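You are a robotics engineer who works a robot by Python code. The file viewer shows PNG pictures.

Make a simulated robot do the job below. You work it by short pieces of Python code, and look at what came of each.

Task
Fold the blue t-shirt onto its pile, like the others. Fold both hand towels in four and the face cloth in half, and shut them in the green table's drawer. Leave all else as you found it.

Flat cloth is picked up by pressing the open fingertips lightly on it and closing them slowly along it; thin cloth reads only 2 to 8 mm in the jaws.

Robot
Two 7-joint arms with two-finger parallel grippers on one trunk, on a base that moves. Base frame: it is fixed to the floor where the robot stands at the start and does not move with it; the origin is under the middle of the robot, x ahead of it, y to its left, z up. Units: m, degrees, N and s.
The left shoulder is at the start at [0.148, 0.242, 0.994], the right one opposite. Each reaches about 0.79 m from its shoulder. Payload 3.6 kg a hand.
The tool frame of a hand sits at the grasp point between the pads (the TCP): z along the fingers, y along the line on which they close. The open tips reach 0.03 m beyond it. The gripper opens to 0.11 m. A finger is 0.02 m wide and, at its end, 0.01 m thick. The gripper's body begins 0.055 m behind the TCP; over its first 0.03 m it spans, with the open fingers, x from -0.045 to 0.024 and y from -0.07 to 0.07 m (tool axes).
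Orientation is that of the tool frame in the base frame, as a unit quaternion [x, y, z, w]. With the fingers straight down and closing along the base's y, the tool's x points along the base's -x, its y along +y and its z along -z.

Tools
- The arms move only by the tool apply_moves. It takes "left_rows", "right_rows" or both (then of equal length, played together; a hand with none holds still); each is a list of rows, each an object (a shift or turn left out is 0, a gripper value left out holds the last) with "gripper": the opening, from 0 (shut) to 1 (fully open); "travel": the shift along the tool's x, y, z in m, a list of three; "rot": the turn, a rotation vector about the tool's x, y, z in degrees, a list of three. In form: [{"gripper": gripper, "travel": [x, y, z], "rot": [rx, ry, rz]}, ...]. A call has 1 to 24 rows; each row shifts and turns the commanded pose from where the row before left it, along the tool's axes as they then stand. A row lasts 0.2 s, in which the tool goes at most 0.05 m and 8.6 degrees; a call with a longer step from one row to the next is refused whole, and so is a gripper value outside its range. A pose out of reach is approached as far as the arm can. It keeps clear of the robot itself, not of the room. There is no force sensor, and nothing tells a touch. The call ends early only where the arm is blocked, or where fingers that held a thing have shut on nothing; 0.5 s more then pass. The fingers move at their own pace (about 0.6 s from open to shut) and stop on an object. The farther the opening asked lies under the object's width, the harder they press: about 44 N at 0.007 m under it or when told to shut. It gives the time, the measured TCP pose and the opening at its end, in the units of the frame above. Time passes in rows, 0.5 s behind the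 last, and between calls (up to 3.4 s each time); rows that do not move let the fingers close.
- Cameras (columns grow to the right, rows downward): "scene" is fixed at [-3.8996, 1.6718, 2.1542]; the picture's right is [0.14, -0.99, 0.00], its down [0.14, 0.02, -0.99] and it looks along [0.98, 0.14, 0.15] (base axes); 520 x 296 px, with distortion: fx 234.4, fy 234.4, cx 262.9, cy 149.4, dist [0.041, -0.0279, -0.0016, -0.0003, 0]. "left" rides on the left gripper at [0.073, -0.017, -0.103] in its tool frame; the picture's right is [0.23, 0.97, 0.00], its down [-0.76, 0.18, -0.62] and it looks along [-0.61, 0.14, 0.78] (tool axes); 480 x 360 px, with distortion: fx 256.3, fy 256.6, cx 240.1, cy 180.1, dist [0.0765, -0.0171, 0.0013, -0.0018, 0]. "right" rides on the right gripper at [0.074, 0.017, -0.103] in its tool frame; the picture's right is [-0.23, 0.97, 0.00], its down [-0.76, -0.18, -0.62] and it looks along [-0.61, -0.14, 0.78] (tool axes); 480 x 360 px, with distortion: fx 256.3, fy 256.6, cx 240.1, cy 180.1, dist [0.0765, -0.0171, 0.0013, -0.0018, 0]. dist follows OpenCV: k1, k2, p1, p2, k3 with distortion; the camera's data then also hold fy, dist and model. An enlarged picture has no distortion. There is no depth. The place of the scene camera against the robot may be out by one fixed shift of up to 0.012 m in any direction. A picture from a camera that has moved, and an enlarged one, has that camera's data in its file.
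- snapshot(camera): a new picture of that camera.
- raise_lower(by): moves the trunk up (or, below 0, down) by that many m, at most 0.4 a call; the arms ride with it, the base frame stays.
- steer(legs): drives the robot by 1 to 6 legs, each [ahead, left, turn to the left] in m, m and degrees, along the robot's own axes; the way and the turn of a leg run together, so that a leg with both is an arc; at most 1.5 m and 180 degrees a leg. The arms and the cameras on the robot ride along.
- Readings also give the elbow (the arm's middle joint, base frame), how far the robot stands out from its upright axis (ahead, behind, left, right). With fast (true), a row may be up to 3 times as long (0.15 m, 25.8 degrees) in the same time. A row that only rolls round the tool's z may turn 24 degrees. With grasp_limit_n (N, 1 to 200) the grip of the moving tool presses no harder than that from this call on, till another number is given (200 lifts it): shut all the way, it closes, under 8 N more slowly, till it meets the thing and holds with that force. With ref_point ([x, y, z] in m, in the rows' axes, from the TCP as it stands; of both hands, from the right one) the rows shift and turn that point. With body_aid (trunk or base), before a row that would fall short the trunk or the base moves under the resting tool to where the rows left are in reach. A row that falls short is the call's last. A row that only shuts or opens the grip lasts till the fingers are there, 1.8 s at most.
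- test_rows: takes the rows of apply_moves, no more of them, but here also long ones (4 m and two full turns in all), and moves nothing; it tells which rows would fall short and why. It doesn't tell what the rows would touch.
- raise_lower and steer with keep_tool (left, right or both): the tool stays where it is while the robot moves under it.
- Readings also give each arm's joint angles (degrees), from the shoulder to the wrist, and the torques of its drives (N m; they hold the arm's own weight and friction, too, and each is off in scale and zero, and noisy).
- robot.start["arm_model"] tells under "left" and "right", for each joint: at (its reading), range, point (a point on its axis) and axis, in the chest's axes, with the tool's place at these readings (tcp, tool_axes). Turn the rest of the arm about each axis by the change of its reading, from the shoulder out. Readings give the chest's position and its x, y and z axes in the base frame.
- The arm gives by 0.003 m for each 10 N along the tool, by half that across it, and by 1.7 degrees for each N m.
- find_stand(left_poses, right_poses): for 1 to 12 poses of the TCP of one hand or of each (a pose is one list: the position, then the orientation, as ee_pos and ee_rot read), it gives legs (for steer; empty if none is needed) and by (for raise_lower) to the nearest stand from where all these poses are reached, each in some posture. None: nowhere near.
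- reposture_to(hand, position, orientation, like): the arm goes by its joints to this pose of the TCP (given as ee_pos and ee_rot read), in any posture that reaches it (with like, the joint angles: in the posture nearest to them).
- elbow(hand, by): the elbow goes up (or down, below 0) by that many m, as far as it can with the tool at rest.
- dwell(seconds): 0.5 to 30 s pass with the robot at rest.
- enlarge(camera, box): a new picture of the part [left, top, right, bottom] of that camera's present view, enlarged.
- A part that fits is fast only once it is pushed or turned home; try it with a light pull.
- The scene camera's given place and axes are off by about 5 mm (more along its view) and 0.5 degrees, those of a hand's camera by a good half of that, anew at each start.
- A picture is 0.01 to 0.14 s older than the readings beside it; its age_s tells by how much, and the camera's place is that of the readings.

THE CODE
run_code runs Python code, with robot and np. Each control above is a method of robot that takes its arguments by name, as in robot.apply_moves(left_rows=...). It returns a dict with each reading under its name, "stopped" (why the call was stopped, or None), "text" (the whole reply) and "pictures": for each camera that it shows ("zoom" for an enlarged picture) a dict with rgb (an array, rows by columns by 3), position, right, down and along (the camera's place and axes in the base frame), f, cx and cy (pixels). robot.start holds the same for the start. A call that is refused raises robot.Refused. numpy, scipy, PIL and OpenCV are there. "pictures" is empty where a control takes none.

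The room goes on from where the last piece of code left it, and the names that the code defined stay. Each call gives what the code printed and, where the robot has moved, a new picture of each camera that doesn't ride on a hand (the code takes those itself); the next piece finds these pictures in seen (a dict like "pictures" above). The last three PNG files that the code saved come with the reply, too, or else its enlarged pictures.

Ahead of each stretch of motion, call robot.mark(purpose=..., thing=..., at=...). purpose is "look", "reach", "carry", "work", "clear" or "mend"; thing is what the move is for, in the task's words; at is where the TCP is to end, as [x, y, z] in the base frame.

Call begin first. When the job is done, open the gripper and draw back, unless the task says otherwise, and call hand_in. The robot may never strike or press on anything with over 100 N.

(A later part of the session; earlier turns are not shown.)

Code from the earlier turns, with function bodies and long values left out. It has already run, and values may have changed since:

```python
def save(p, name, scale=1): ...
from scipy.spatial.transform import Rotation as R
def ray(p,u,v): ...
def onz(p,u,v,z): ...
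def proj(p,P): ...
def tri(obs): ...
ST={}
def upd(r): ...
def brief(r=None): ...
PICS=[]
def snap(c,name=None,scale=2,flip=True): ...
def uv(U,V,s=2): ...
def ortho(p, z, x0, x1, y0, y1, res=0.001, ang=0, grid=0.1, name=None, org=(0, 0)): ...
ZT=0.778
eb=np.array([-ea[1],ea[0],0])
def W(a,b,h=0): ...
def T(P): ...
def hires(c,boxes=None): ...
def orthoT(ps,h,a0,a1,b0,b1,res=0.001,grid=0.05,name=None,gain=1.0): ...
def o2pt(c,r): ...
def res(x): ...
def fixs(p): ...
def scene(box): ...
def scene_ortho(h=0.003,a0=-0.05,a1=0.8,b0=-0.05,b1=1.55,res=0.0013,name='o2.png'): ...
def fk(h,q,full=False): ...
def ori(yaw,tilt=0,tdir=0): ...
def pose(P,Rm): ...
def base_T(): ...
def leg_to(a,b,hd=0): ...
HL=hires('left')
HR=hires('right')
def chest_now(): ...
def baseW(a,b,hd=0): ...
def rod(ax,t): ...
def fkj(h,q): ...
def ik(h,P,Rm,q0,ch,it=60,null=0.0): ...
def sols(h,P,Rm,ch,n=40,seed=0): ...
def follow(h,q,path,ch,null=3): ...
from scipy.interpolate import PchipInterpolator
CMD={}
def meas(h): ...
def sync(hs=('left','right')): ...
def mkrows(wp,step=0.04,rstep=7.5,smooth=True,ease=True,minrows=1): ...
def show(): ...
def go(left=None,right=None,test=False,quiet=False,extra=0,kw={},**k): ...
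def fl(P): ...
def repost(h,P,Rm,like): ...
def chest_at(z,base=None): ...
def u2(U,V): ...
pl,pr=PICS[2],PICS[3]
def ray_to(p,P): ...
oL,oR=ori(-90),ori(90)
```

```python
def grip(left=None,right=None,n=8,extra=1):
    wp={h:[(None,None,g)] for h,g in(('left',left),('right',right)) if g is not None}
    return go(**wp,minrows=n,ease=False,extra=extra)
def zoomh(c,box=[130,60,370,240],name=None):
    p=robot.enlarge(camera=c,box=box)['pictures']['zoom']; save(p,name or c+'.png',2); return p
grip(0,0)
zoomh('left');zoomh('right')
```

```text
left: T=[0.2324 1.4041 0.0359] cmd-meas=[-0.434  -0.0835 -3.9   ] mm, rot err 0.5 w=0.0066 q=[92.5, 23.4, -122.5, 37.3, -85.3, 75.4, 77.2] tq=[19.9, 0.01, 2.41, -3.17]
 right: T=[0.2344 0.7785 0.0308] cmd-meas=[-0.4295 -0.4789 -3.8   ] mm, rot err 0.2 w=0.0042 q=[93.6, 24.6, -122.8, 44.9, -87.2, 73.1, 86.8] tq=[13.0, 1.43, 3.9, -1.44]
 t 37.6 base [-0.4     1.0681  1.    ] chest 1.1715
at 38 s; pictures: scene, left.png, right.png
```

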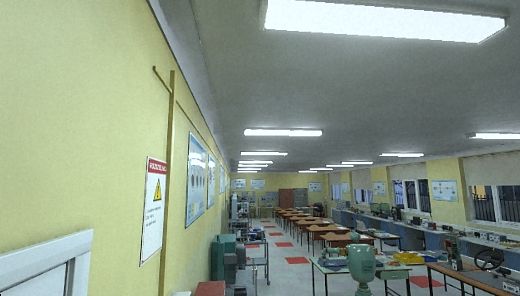

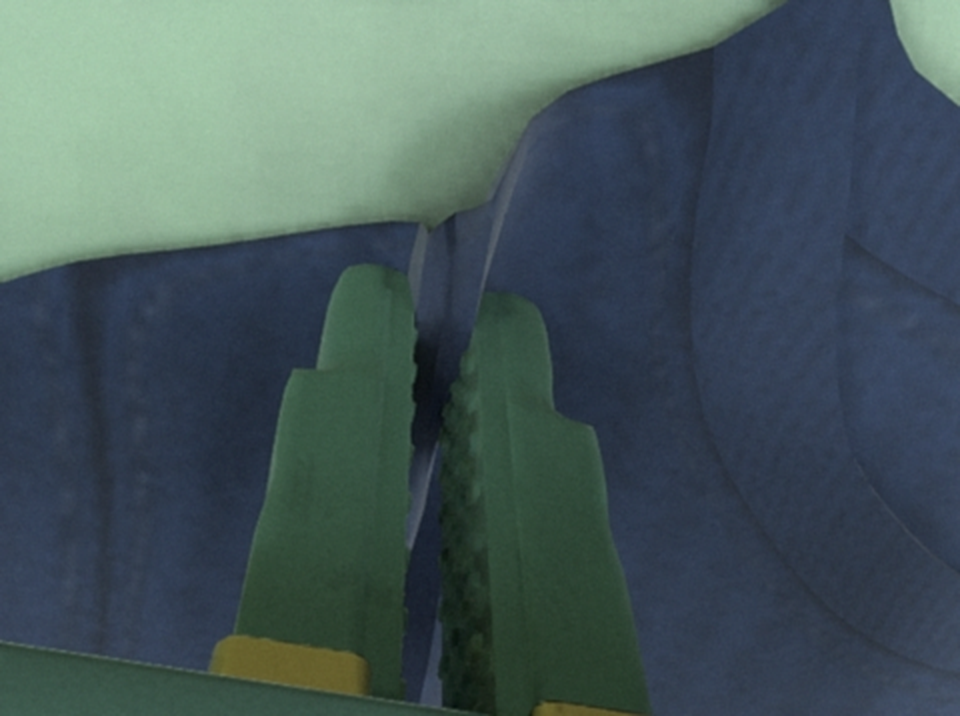

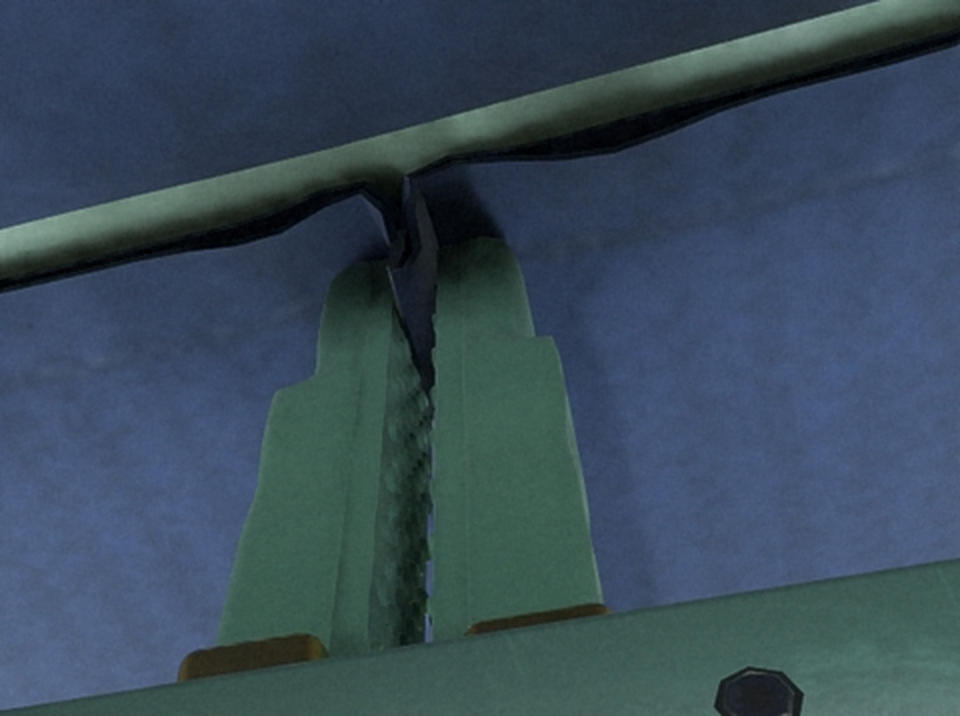

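```python
bL,bR=1.407,0.775
robot.mark(purpose='work',thing='blue t-shirt',at=fl(W(0.05,bL,0.58)))
def both(pts,bl=None,br=None):
    bl=bL if bl is None else bl; br=bR if br is None else br
    return dict(left=[(W(a,bl,h+0.004),ori(-90,t)) for a,h,t in pts],right=[(W(a,br,h),ori(90,t)) for a,h,t in pts])
go(**both([(0.232,0.1,0),(0.21,0.30,8),(0.12,0.5,25),(0.0,0.60,35),(-0.04,0.55,30),(0.08,0.33,15),(0.24,0.17,15)]),test=True)
go(**both([(0.232,0.1,0),(0.22,0.26,6)]),step=0.03)
snap('left',flip=False);snap('right',flip=False)
p=scene([305,235,395,286]); save(p,'z.png',2)
```

```text
31 rows: every row is in reach
 left: T=[0.2195 1.4068 0.264 ] cmd-meas=[0.4853 0.1632 0.    ] mm, rot err 0.2 w=0.0066 q=[124.0, 36.3, -125.2, 66.0, -92.2, 89.6, 84.2] tq=[23.01, -2.51, 5.63, -5.19]
 right: T=[0.2194 0.7755 0.26  ] cmd-meas=[ 0.5678 -0.4658  0.    ] mm, rot err 0.2 w=0.0042 q=[124.7, 37.1, -124.2, 72.4, -94.1, 88.7, 93.0] tq=[15.99, -1.24, 7.92, -3.12]
 t 40.6 base [-0.4     1.0681  1.    ] chest 1.1713
pic 6 left [0.351  1.3157 1.1425]
pic 7 right [0.5423 0.5596 1.1379]
at 42 s; pictures: scene, left.png, right.png, z.png
```

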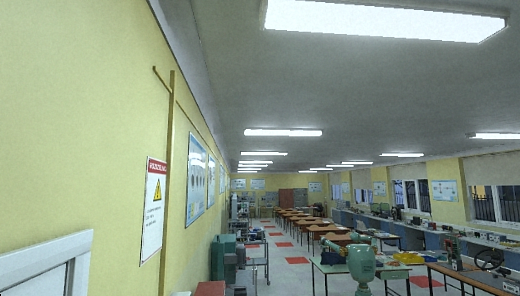

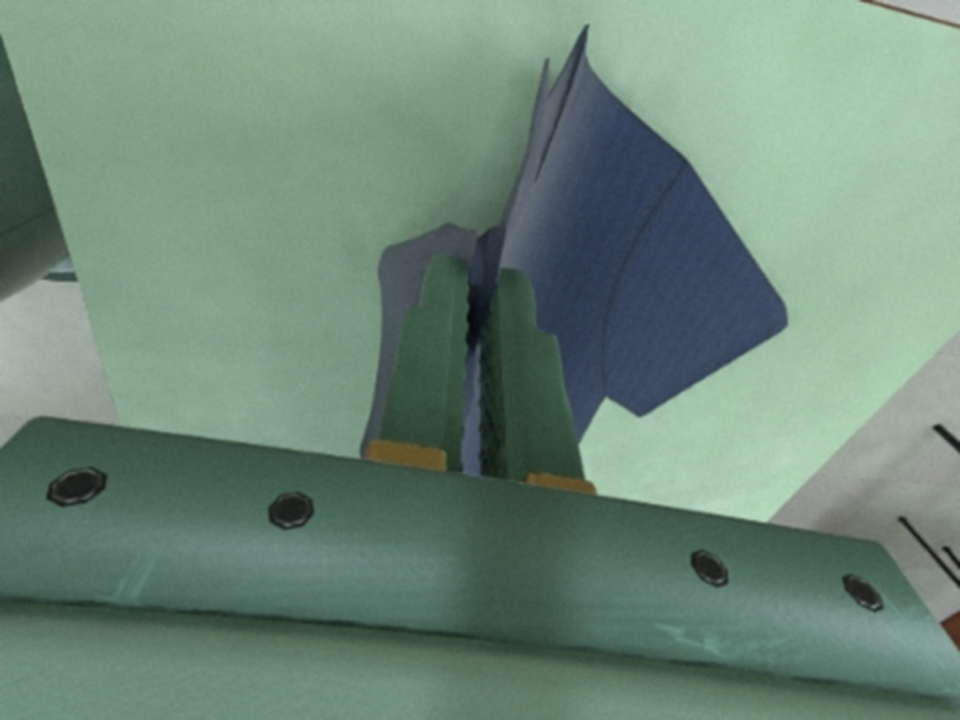

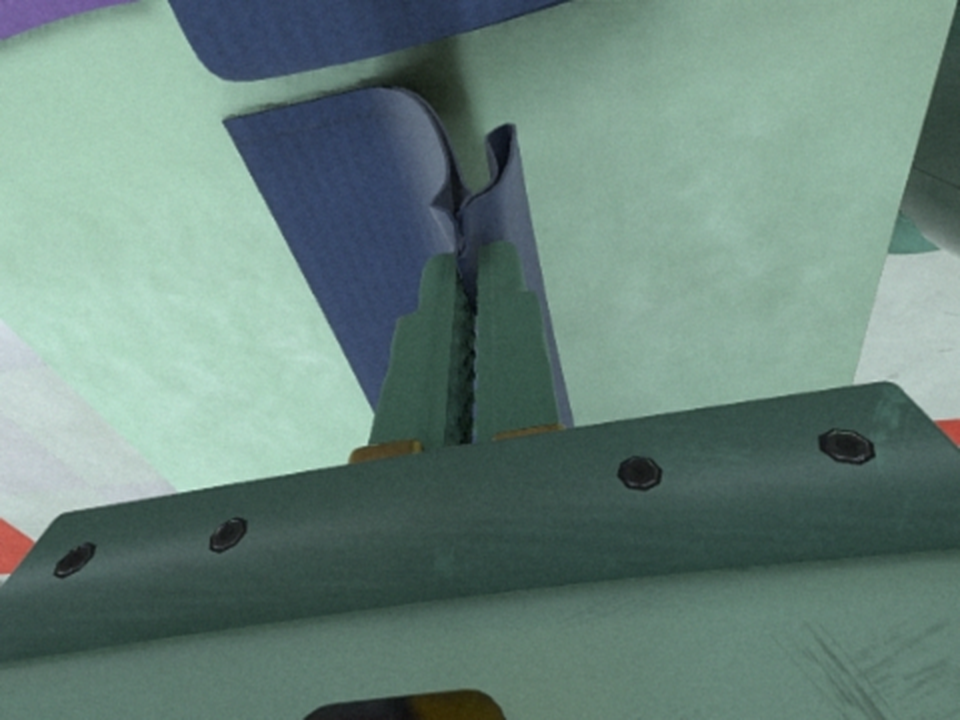

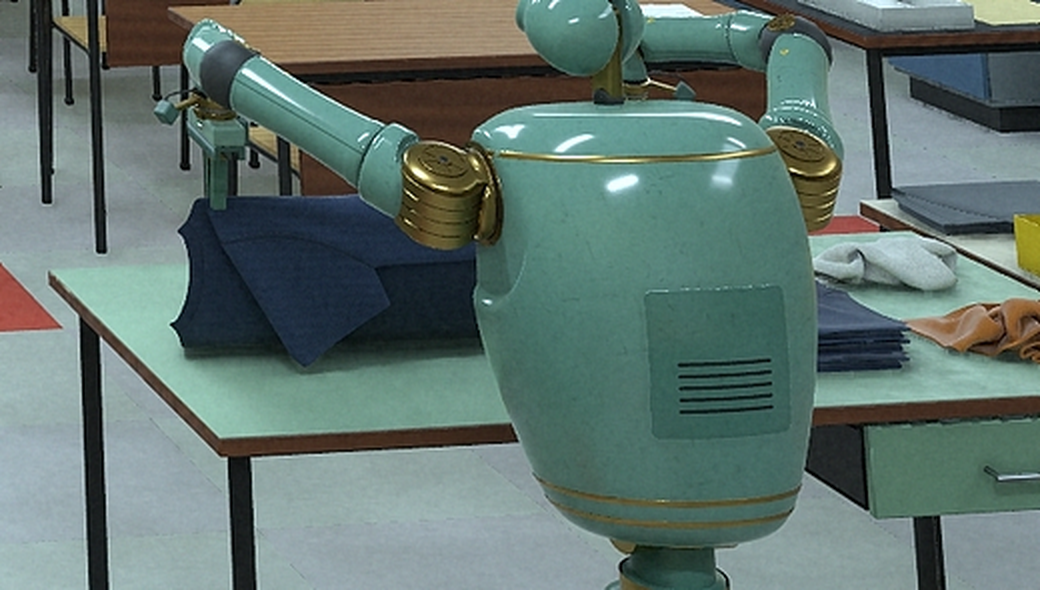

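```python
def tip(a,b,h,Rm,g=None): return (W(a,b,h)-0.03*Rm.apply([0,0,1]),Rm,g)
bL,bR=1.422,0.789
def both(pts,bl=None,br=None):
    bl=bL if bl is None else bl; br=bR if br is None else br
    return dict(left=[tip(a,bl,h+0.004,ori(-90,t)) for a,h,t in pts],right=[tip(a,br,h,ori(90,t)) for a,h,t in pts])
go(**both([(0.15,0.42,20),(0.03,0.52,30),(-0.03,0.50,28),(-0.035,0.42,20)]),step=0.03)
snap('left',flip=False);snap('right',flip=False)
p=scene([305,230,405,287]); save(p,'z.png',2)
```

```text
left: T=[-0.0452  1.4223  0.4522] cmd-meas=[-0.0909 -0.3396 -0.0092] mm, rot err 0.1 w=0.0064 q=[147.3, 76.0, -89.9, 122.7, -122.1, 139.3, 85.7] tq=[8.07, -6.67, 4.84, -5.19]
 right: T=[-0.0462  0.7894  0.448 ] cmd-meas=[ 0.8934 -0.4431  0.1908] mm, rot err 0.3 w=0.0042 q=[146.3, 68.3, -87.1, 128.7, -113.4, 133.0, 106.2] tq=[6.91, -5.41, 6.45, -4.28]
 t 46.0 base [-0.4     1.0681  1.    ] chest 1.1718
pic 8 left [0.0675 1.2597 1.3212]
pic 9 right [0.2589 0.5021 1.3162]
at 47 s; pictures: scene, left.png, right.png, z.png
```

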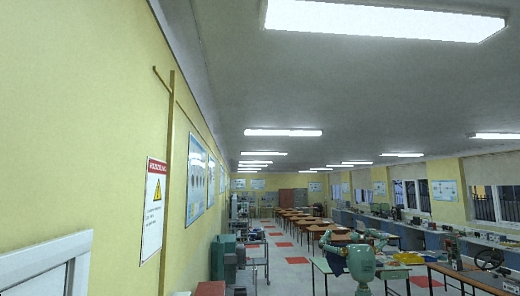

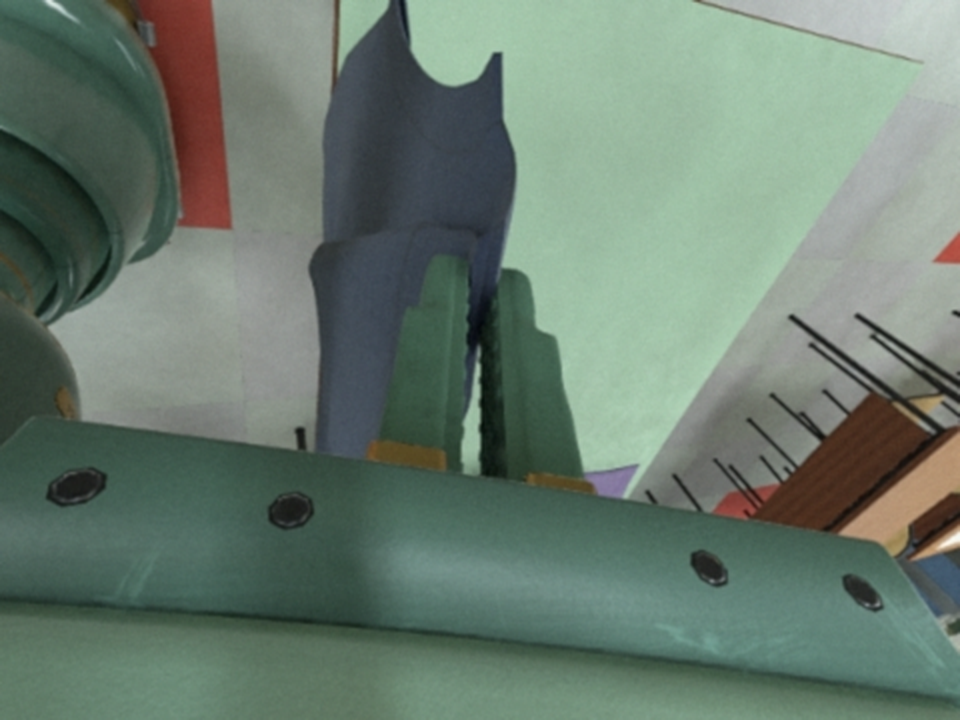

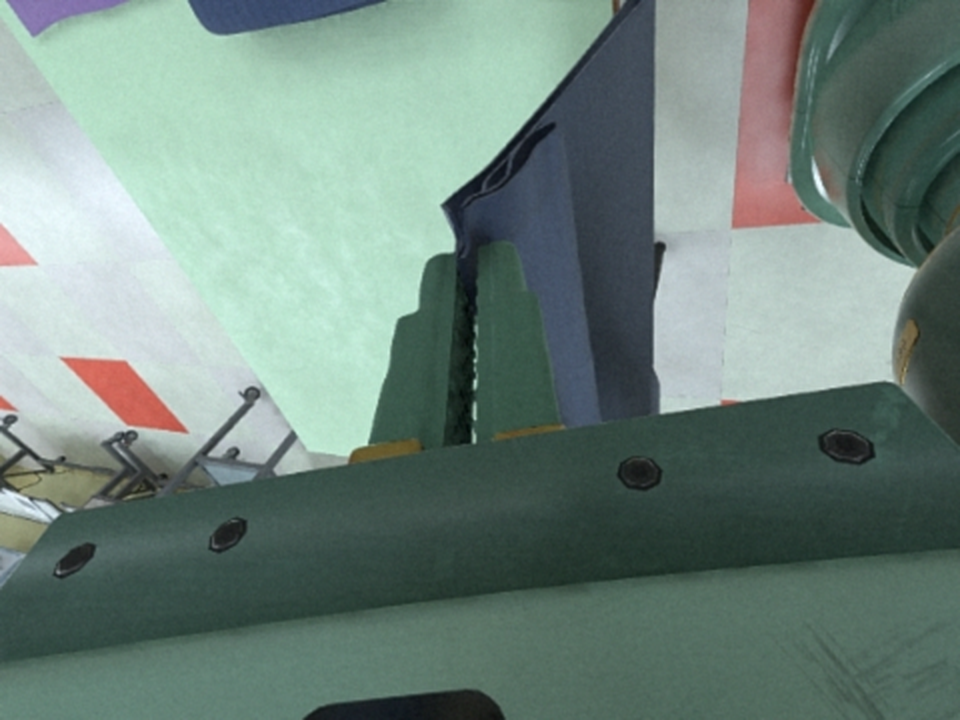

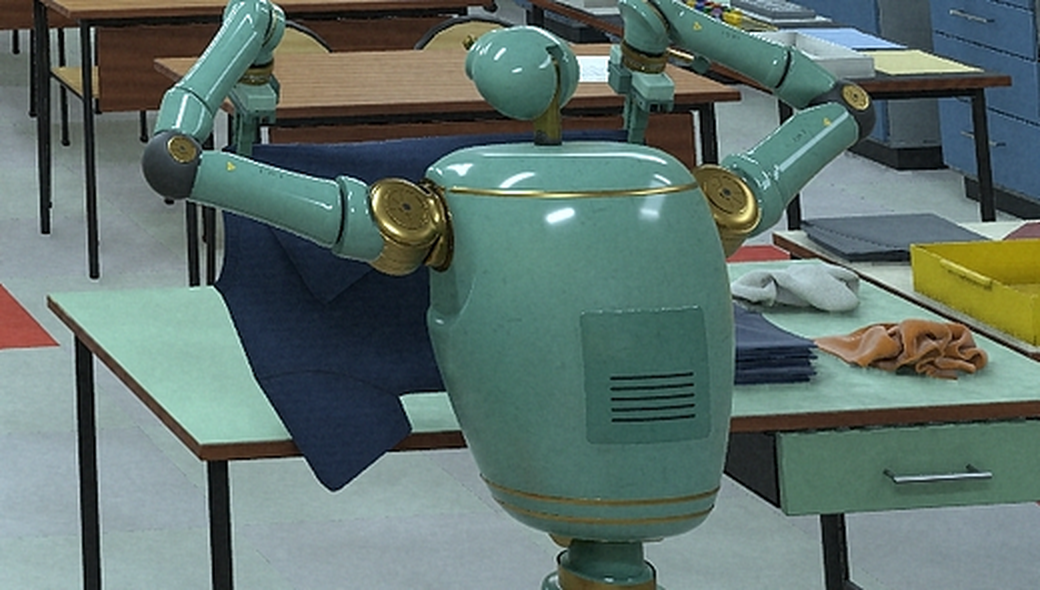

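```python
def onb(p,u,v,b):
    o,d=ray(p,u,v); t=(b-T(o)[1])/(d@eb); return T(o+t*d)
for px in [(893,365),(900,310),(920,270),(863,230),(808,160)]: print(onb(PICS[9],*u2(*px),1.068))
for px in [(78,400),(60,340),(110,260),(165,160)]: print(onb(PICS[8],*u2(*px),1.068))
go(**both([(-0.03,0.30,15),(0.03,0.19,12),(0.15,0.11,15),(0.27,0.08,20)]),test=True)
go(**both([(-0.03,0.30,15),(0.03,0.19,12),(0.15,0.11,15),(0.27,0.08,20)]),step=0.03)
snap('left',flip=False);snap('right',flip=False)
p=scene([305,240,385,285]); save(p,'z.png',2)
```

```text
[-0.2349  1.068   0.1176]
[-0.2525  1.068   0.0378]
[-0.2789  1.068  -0.0307]
[-0.2453  1.068  -0.119 ]
[-0.2088  1.068  -0.3364]
[-0.2467  1.068   0.0858]
[-0.2756  1.068  -0.0087]
[-0.2532  1.068  -0.175 ]
[-0.2141  1.068  -0.5219]
14 rows: every row is in reach
 left: T=[0.2603 1.4212 0.1121] cmd-meas=[-0.5381  0.8245  0.0908] mm, rot err 0.3 w=0.0064 q=[94.7, 40.8, -102.2, 64.0, -113.1, 66.3, 97.4] tq=[23.99, 0.91, 6.61, -2.49]
 right: T=[0.2606 0.7888 0.1078] cmd-meas=[-0.8165  0.2152  0.3908] mm, rot err 0.3 w=0.0042 q=[93.9, 39.2, -101.0, 71.4, -121.2, 69.1, 109.9] tq=[16.63, 1.3, 8.53, -0.45]
 t 53.6 base [-0.4     1.0681  1.    ] chest 1.1723
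pic 10 left [0.3641 1.3341 0.9808]
pic 11 right [0.5557 0.5771 0.9764]
at 54 s; pictures: scene, left.png, right.png, z.png
```

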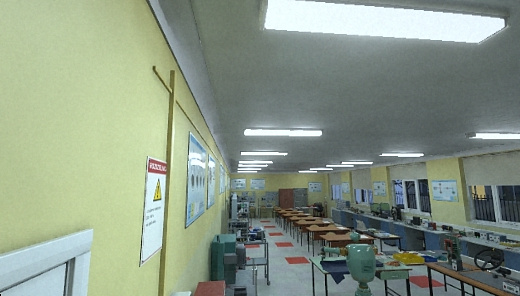

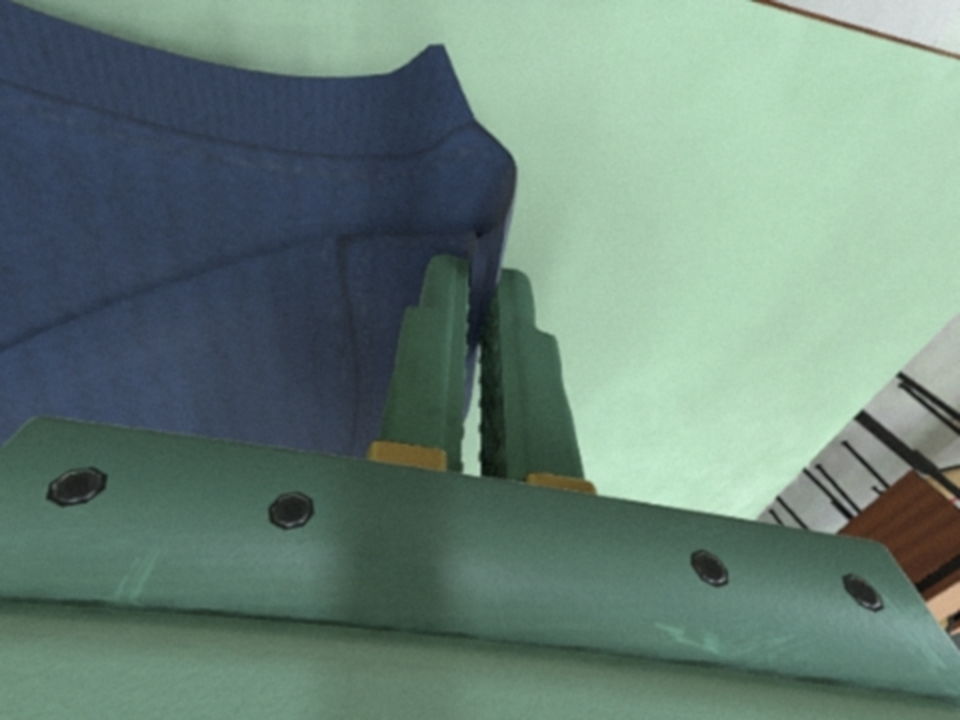

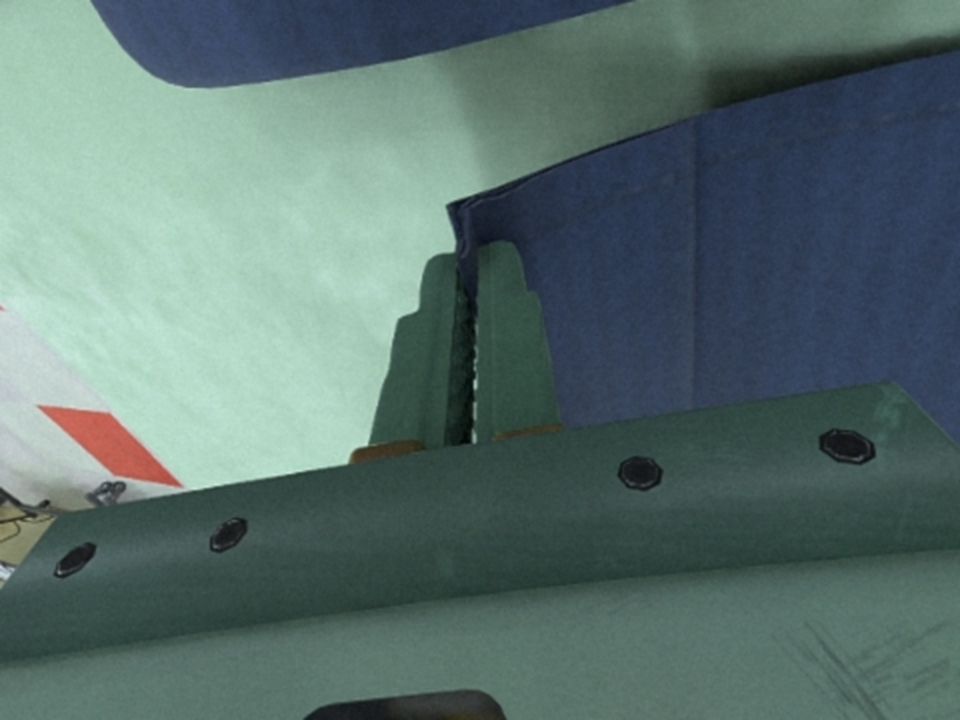

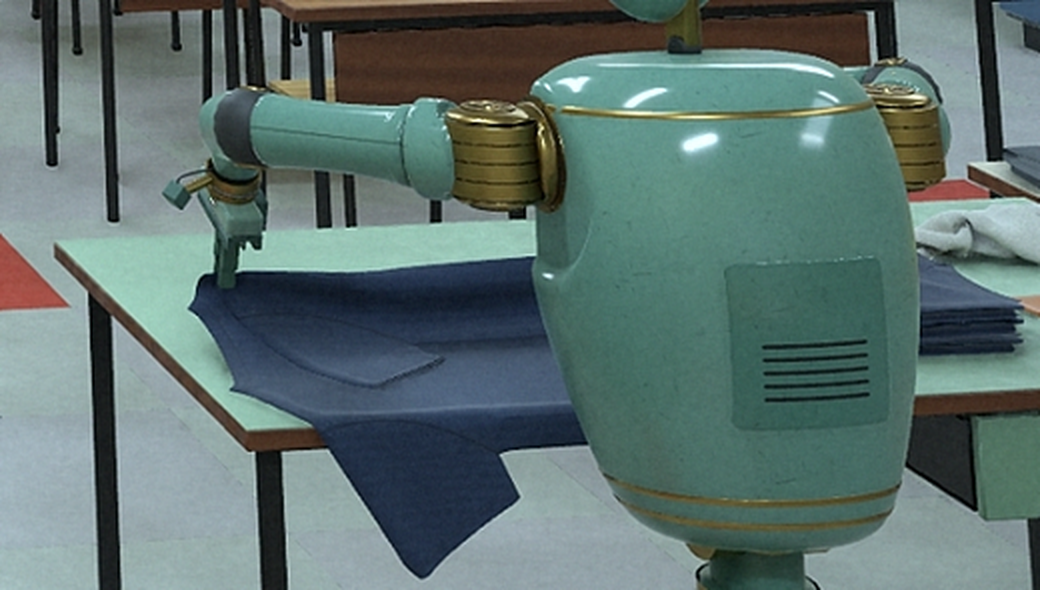

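```python
robot.mark(purpose='work',thing='blue t-shirt',at=fl(W(0.46,bL,0.04)))
r=upd(robot.steer(legs=[[0.17,0,0]])); print(r['stopped']); sync(); show()
p=scene([305,240,385,285]); save(p,'z.png',2)
```

```text
None
 left: T=[0.4247 1.426  0.1122] cmd-meas=[0. 0. 0.] mm, rot err 0.0 w=0.0064 q=[94.7, 40.8, -102.2, 64.0, -113.1, 66.3, 97.4] tq=[23.55, 0.89, 6.45, -1.93]
 right: T=[0.4258 0.7937 0.1084] cmd-meas=[0. 0. 0.] mm, rot err 0.0 w=0.0042 q=[93.9, 39.3, -101.0, 71.6, -121.3, 69.2, 110.1] tq=[16.39, 2.08, 8.35, -0.13]
 t 57.3 base [-0.2302  1.071   1.5   ] chest 1.1723
at 57 s; pictures: scene, z.png
```

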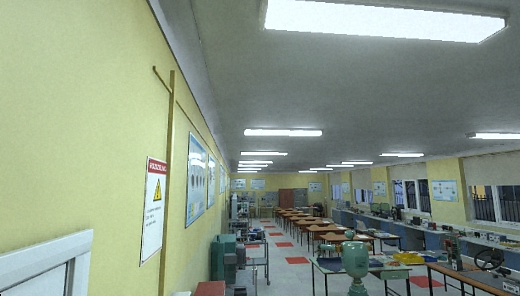

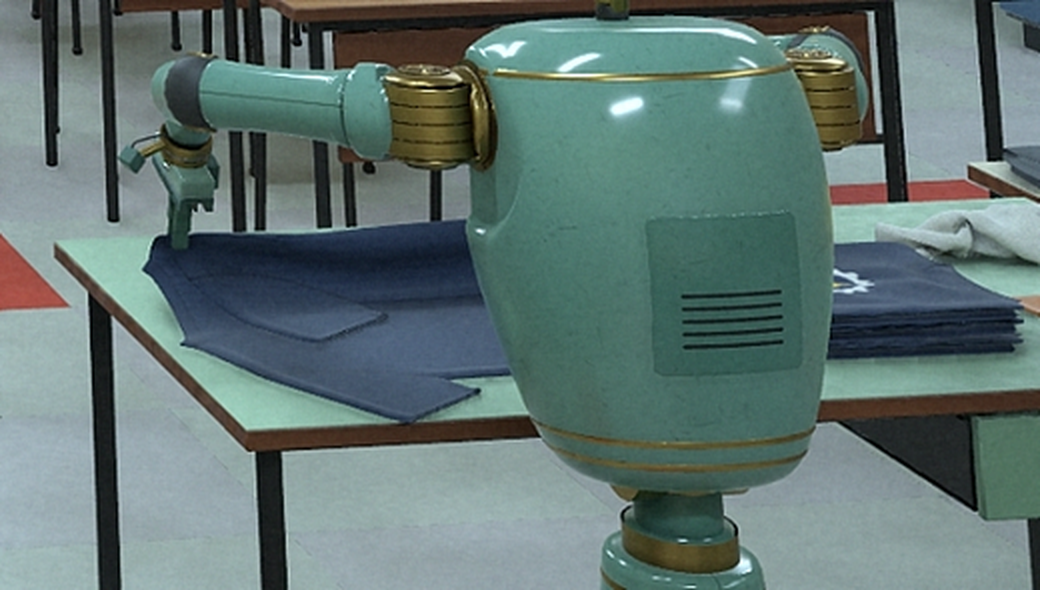

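```python
bL,bR=1.424,0.791
go(**both([(0.462,0.04,22),(0.475,0.016,24)]),test=True)
go(**both([(0.462,0.04,22),(0.475,0.016,24)]),step=0.02)
robot.mark(purpose='clear',thing='blue t-shirt',at=fl(W(0.46,bL,0.12)))
grip(0.27,0.27,n=1,extra=0)
go(**both([(0.487,0.035,27),(0.48,0.08,27)]),step=0.025)
snap('left',flip=False);snap('right',flip=False)
p=scene([305,240,385,285]); save(p,'z.png',2)
```

```text
2 rows: every row is in reach
 left: T=[0.4629 1.4238 0.0475] cmd-meas=[-0.1266  0.1537 -0.0936] mm, rot err 0.3 w=0.0064 q=[84.7, 30.0, -97.5, 42.7, -108.8, 55.1, 90.5] tq=[24.99, 1.87, 4.31, -1.54]
 right: T=[0.4632 0.7914 0.043 ] cmd-meas=[-0.3805 -0.3586  0.4064] mm, rot err 0.3 w=0.0042 q=[84.4, 30.6, -97.5, 53.0, -119.3, 57.3, 105.9] tq=[17.91, 2.46, 6.93, -0.6]
 t 58.9 base [-0.2304  1.0709  1.5   ] chest 1.1722
 left: T=[0.463  1.4243 0.047 ] cmd-meas=[-0.2493 -0.331   0.4064] mm, rot err 0.3 w=0.0294 q=[84.6, 30.0, -97.5, 42.5, -108.7, 55.1, 90.3] tq=[24.47, 0.68, 4.58, -0.98]
 right: T=[0.4628 0.7909 0.0436] cmd-meas=[ 0.033   0.0525 -0.1936] mm, rot err 0.2 w=0.0301 q=[84.5, 30.9, -97.6, 53.5, -119.6, 57.2, 106.4] tq=[17.19, 1.24, 7.44, 0.1]
 t 64.0 base [-0.2304  1.071   1.5   ] chest 1.1722
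 left: T=[0.466  1.4244 0.1104] cmd-meas=[ 0.4224 -0.4197  0.3302] mm, rot err 0.2 w=0.0294 q=[91.6, 35.9, -98.8, 54.5, -113.1, 58.6, 96.4] tq=[24.2, -0.11, 6.33, -1.26]
 right: T=[0.4671 0.7911 0.1065] cmd-meas=[-0.7506 -0.0805  0.2302] mm, rot err 0.1 w=0.0301 q=[90.9, 35.6, -97.9, 63.1, -123.2, 61.6, 110.0] tq=[16.4, 0.58, 8.21, 0.03]
 t 65.4 base [-0.2304  1.071   1.5   ] chest 1.1722
pic 12 left [0.5527 1.3848 0.9727]
pic 13 right [0.7458 0.6271 0.9676]
at 65 s; pictures: scene, left.png, right.png, z.png
```

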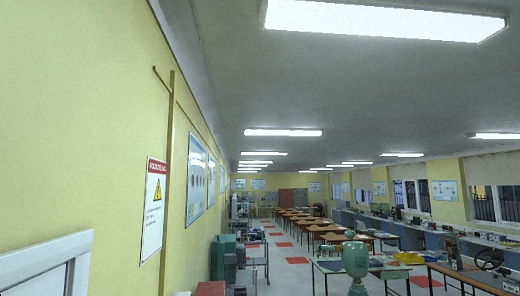

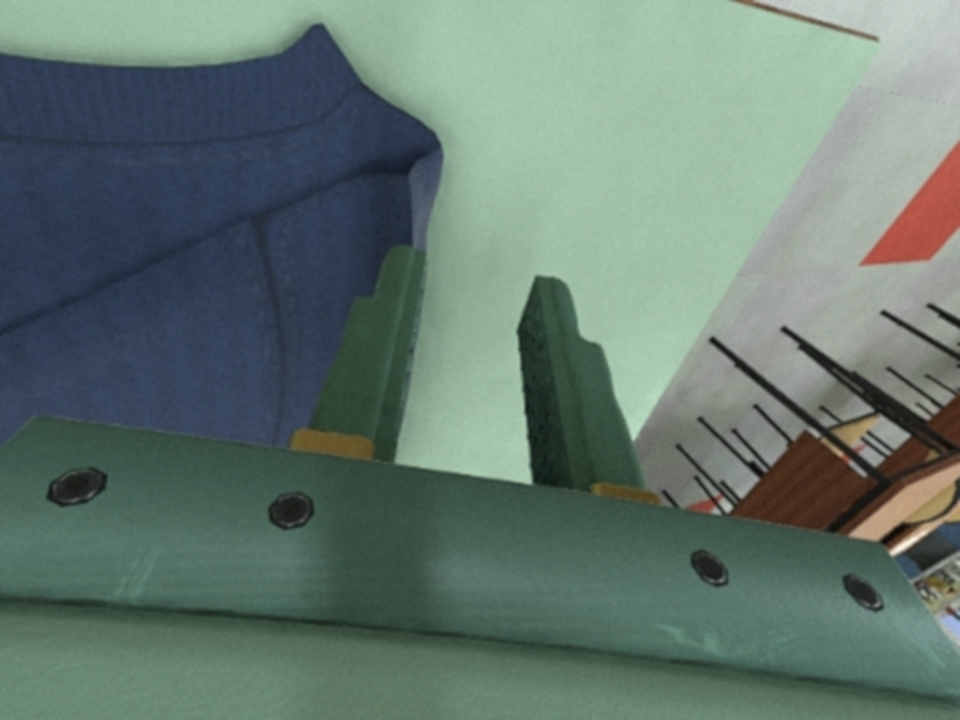

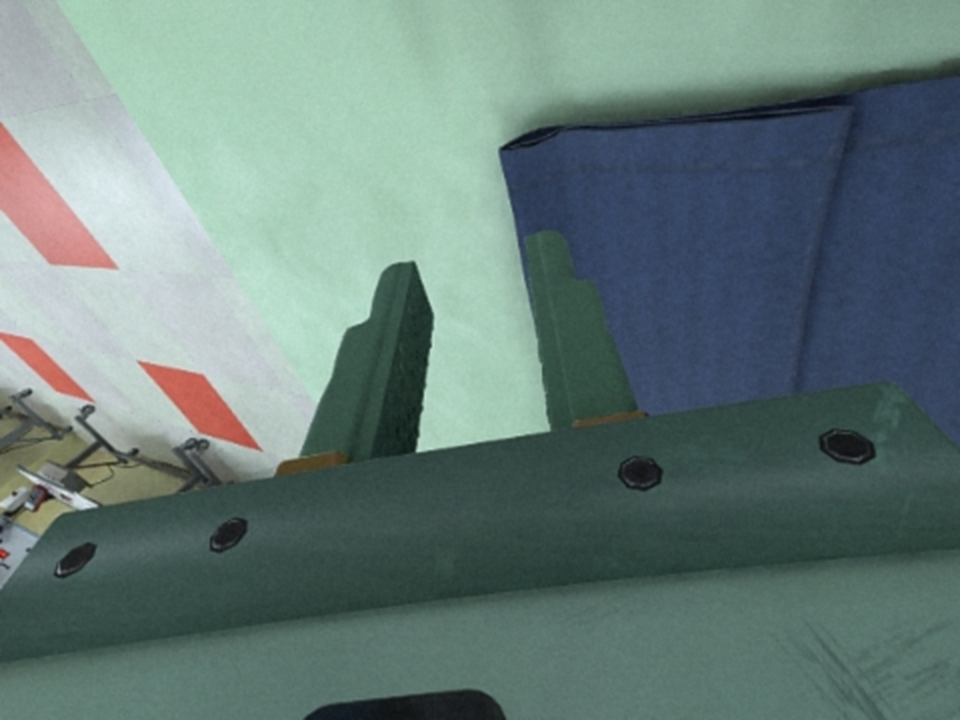

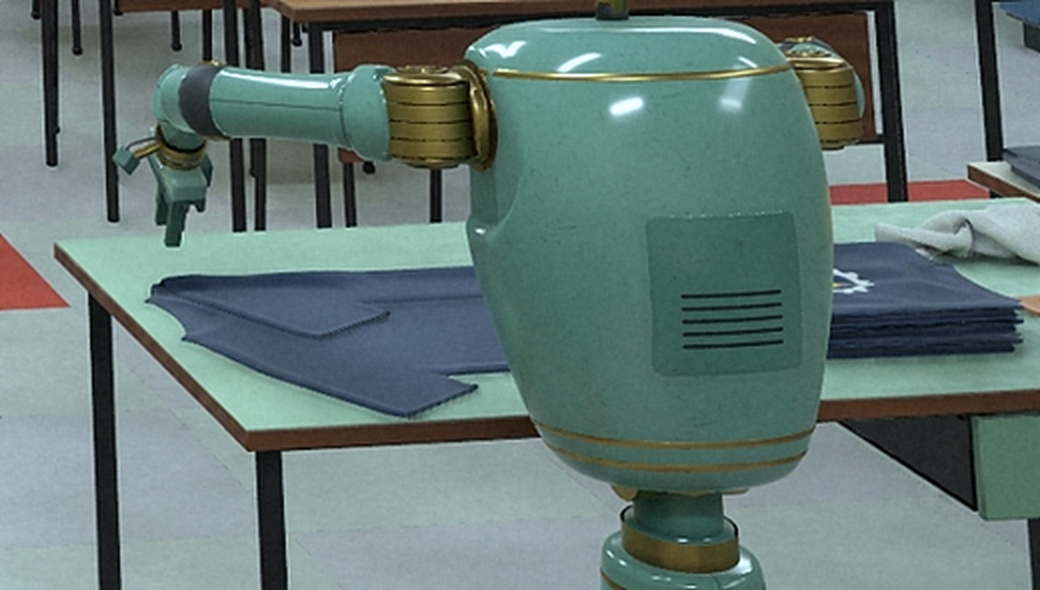

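```python
robot.mark(purpose='reach',thing='blue t-shirt',at=fl(W(0.05,1.31,0.03)))
wp=dict(left=[(W(0.33,1.40,0.2),ori(-90,12),0.36),(W(0.14,1.34,0.2),oL,0.40)],right=[(W(0.33,0.79,0.2),ori(90,12),0.36),(W(0.16,0.79,0.2),oR,0.40)])
go(**wp,test=True); go(**wp)
pl=snap('left',flip=False);pr=snap('right',flip=False)
orthoT(pl,0.004,-0.05,0.6,1.0,1.55,res=0.0008,name='o1.png');orthoT(pr,0.004,-0.05,0.6,0.65,1.2,res=0.0008,name='o2.png')
p=scene([310,254,350,277]); orthoT(p,0.005,-0.05,0.6,0.9,1.55,res=0.0008,name='o3.png')
```

```text
11 rows: every row is in reach
 left: T=[0.1405 1.3403 0.1994] cmd-meas=[-0.4758 -0.2924  0.6   ] mm, rot err 0.2 w=0.0434 q=[116.1, 64.1, -108.6, 132.1, -117.8, 99.4, 124.9] tq=[13.37, -2.05, 6.56, -1.11]
 right: T=[0.1607 0.79   0.1992] cmd-meas=[-0.7071 -0.016   0.8   ] mm, rot err 0.1 w=0.043 q=[114.6, 69.1, -106.9, 129.5, -119.2, 101.6, 119.2] tq=[9.33, -1.94, 8.49, -0.61]
 t 68.2 base [-0.2304  1.071   1.5   ] chest 1.1695
pic 14 left [0.3004 1.2339 1.0807]
pic 15 right [0.4922 0.5617 1.0794]
at 68 s; pictures: scene, o1.png, o2.png, o3.png
```

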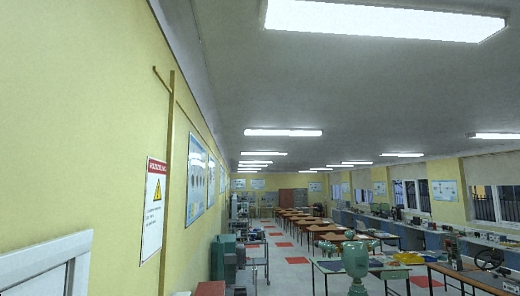

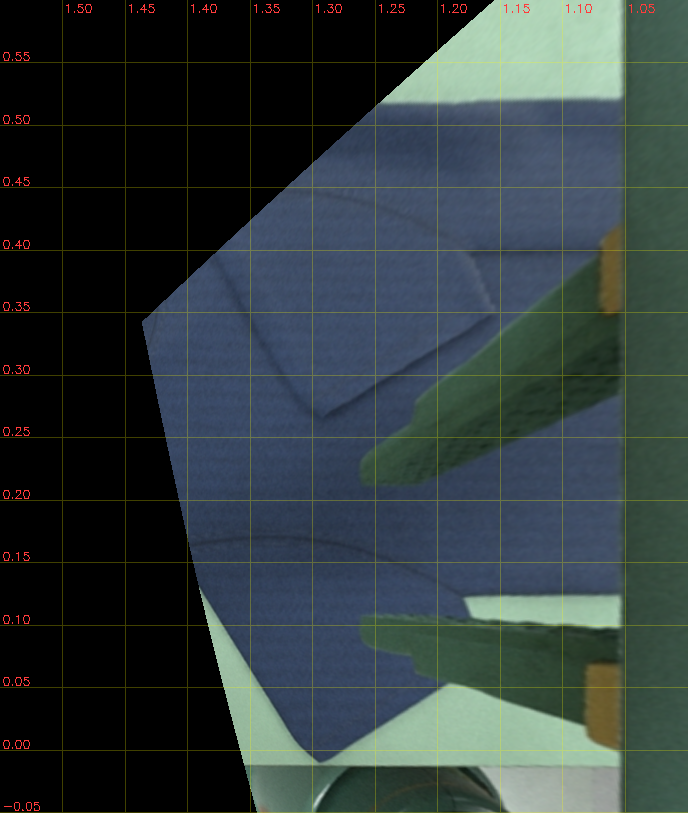

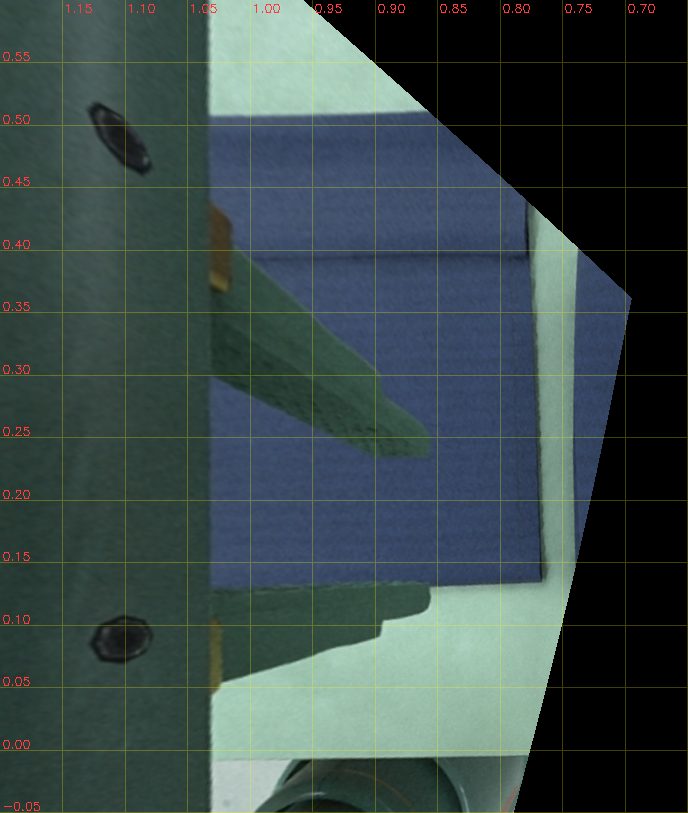

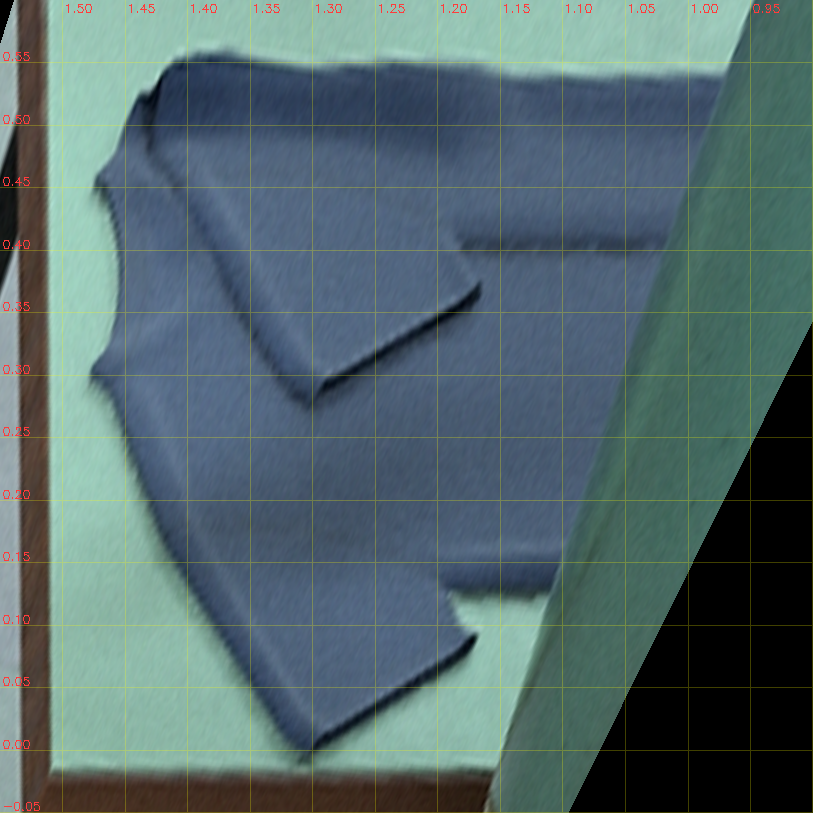

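```python
wp=dict(left=[(W(0.04,1.298,0.09),oL,0.40),(W(0.033,1.296,0.045),oL,0.40),(W(0.033,1.296,0.032),oL,0.40)],right=[(W(0.145,0.79,0.09),oR,0.38),(W(0.144,0.79,0.04),oR,0.38),(W(0.144,0.79,0.0275),oR,0.38)])
go(**wp,test=True); go(**wp,step=0.025)
zoomh('left');zoomh('right')
```

```text
7 rows: left hand would fall short: row 3, 4 (row 3: joint 4 at its end (1 is at the shoulder); short by 0.019 m and 0.0 degrees; another posture of the arm reaches the last pose; with body_aid the robot looks for a place from which the rows are in reach)
 left: T=[0.0786 1.3135 0.1522] cmd-meas=[ -45.6253  -17.5476 -120.2   ] mm, rot err 0.3 w=0.0434 q=[107.3, 63.4, -110.7, 144.3, -127.9, 95.0, 141.3] tq=[11.9, -0.6, 5.69, 0.13]
 right: T=[0.1493 0.7891 0.1457] cmd-meas=[  -5.3295    0.9216 -118.2   ] mm, rot err 0.2 w=0.043 q=[106.4, 69.6, -109.3, 130.7, -124.7, 94.0, 124.3] tq=[8.74, -0.71, 8.27, 1.16]
 t 69.5 base [-0.2304  1.071   1.5   ] chest 1.1698
at 69 s; pictures: scene, left.png, right.png
```

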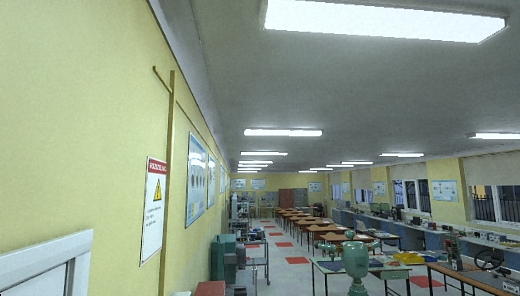

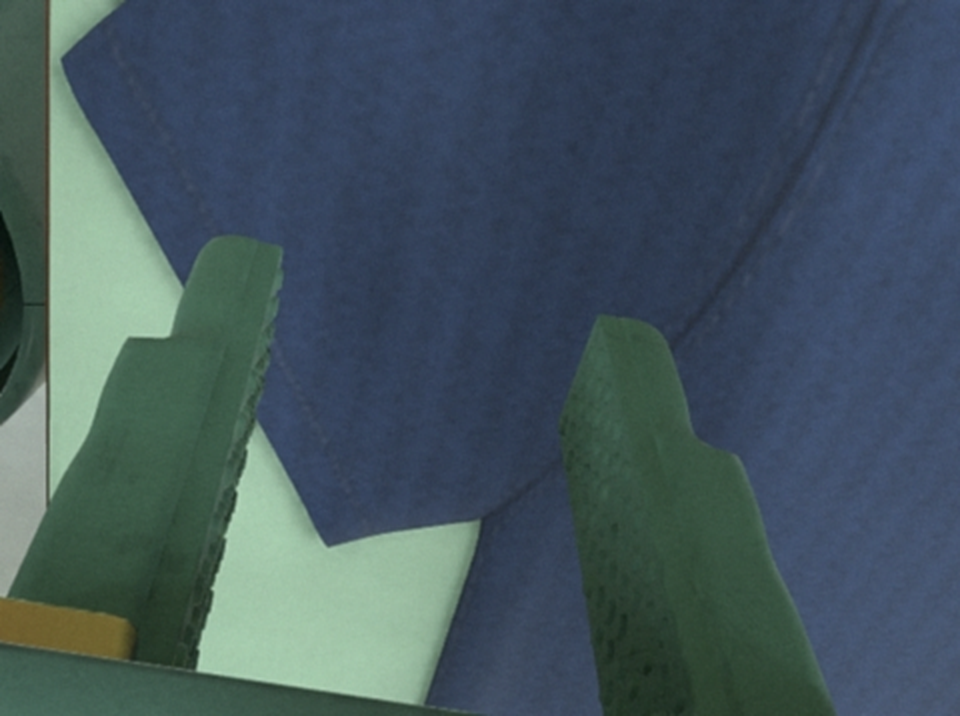

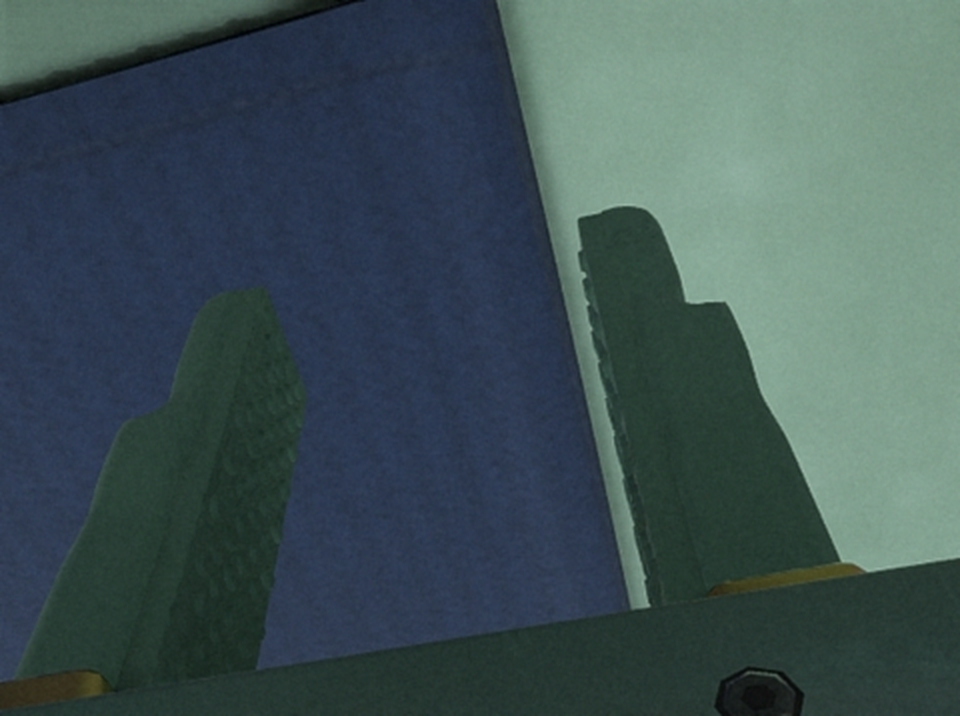

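```python
_go=go
def compress(rows):
    N=len(next(iter(rows.values()))); m=int(np.ceil(N/24)); out={}
    for h in rows:
        out[h]=[]
        for i in range(0,N,m):
            Rm=R.identity(); t=np.zeros(3)
            for rw in rows[h][i:i+m]:
                t=t+Rm.apply(rw['travel']); Rm=Rm*R.from_rotvec(np.radians(rw.get('rot',[0,0,0])))
            out[h].append(dict(travel=fl(t),rot=fl(np.degrees(Rm.as_rotvec()))))
    return out
class Short(Exception): pass
def check(left=None,right=None,**k):
    wp={h:w for h,w in(('left',left),('right',right)) if w is not None}
    rows,end=mkrows(wp,**k); rows=compress(rows)
    return robot.test_rows(**{h+'_rows':rows[h] for h in rows})['text']
def go(left=None,right=None,force=False,quiet=False,extra=0,kw={},**k):
    t=check(left,right,**k)
    if 'every row is in reach' not in t and not force: raise Short(t)
    ok=_go(left,right,quiet=quiet,extra=extra,kw=kw,**k)
    for h,w in(('left',left),('right',right)):
        if w is not None and np.linalg.norm(CMD[h][0]-meas(h)[0])>0.015:
            sync([h]); print(ST['text'][:200],ST['text'][-300:]); raise Short('ended off target '+h)
    if not ok: raise Short('stopped')
    return ok
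print(ST['text'][-400:])
sync()
wp=dict(left=[(W(0.075,1.306,0.09),oL,0.40),(W(0.037,1.297,0.05),oL,0.40),(W(0.033,1.296,0.032),oL,0.40)],right=[(W(0.145,0.79,0.09),oR,0.38),(W(0.144,0.79,0.045),oR,0.38),(W(0.144,0.79,0.0275),oR,0.38)])
go(**wp,step=0.02)
zoomh('left');zoomh('right')
```

```text
0.3659, 1.1739]
left joints allow a turn about the tool's z of: [320.0, -40.0]
right joints allow a turn about the tool's z of: [50.0, -300.0]
trunk travel left (down, up): [-0.286, 0.478]
robot x, y, heading: [0.0429, 0.8148, 15.7]
stands out: [0.43, 0.31, 0.58, 0.59]
chest position: [0.0989, 0.8311, 1.1698]
chest axes: [[0.9509, 0.2629, -0.1635], [-0.2665, 0.9638, 0.0], [0.1576, 0.0436, 0.9865]]
 left: T=[0.0319 1.2955 0.0347] cmd-meas=[ 1.1389  0.5332 -2.7   ] mm, rot err 0.3 w=0.0434 q=[85.6, 56.3, -120.3, 141.1, -153.3, 84.9, 157.6] tq=[8.12, 0.78, 2.39, 3.28]
 right: T=[0.1441 0.7904 0.0323] cmd-meas=[-0.0945 -0.4031 -4.8   ] mm, rot err 0.5 w=0.0429 q=[89.6, 63.9, -114.6, 122.5, -135.0, 76.4, 134.6] tq=[5.67, 1.73, 4.87, 1.15]
 t 71.5 base [-0.2304  1.0709  1.4   ] chest 1.1733
at 72 s; pictures: scene, left.png, right.png
```

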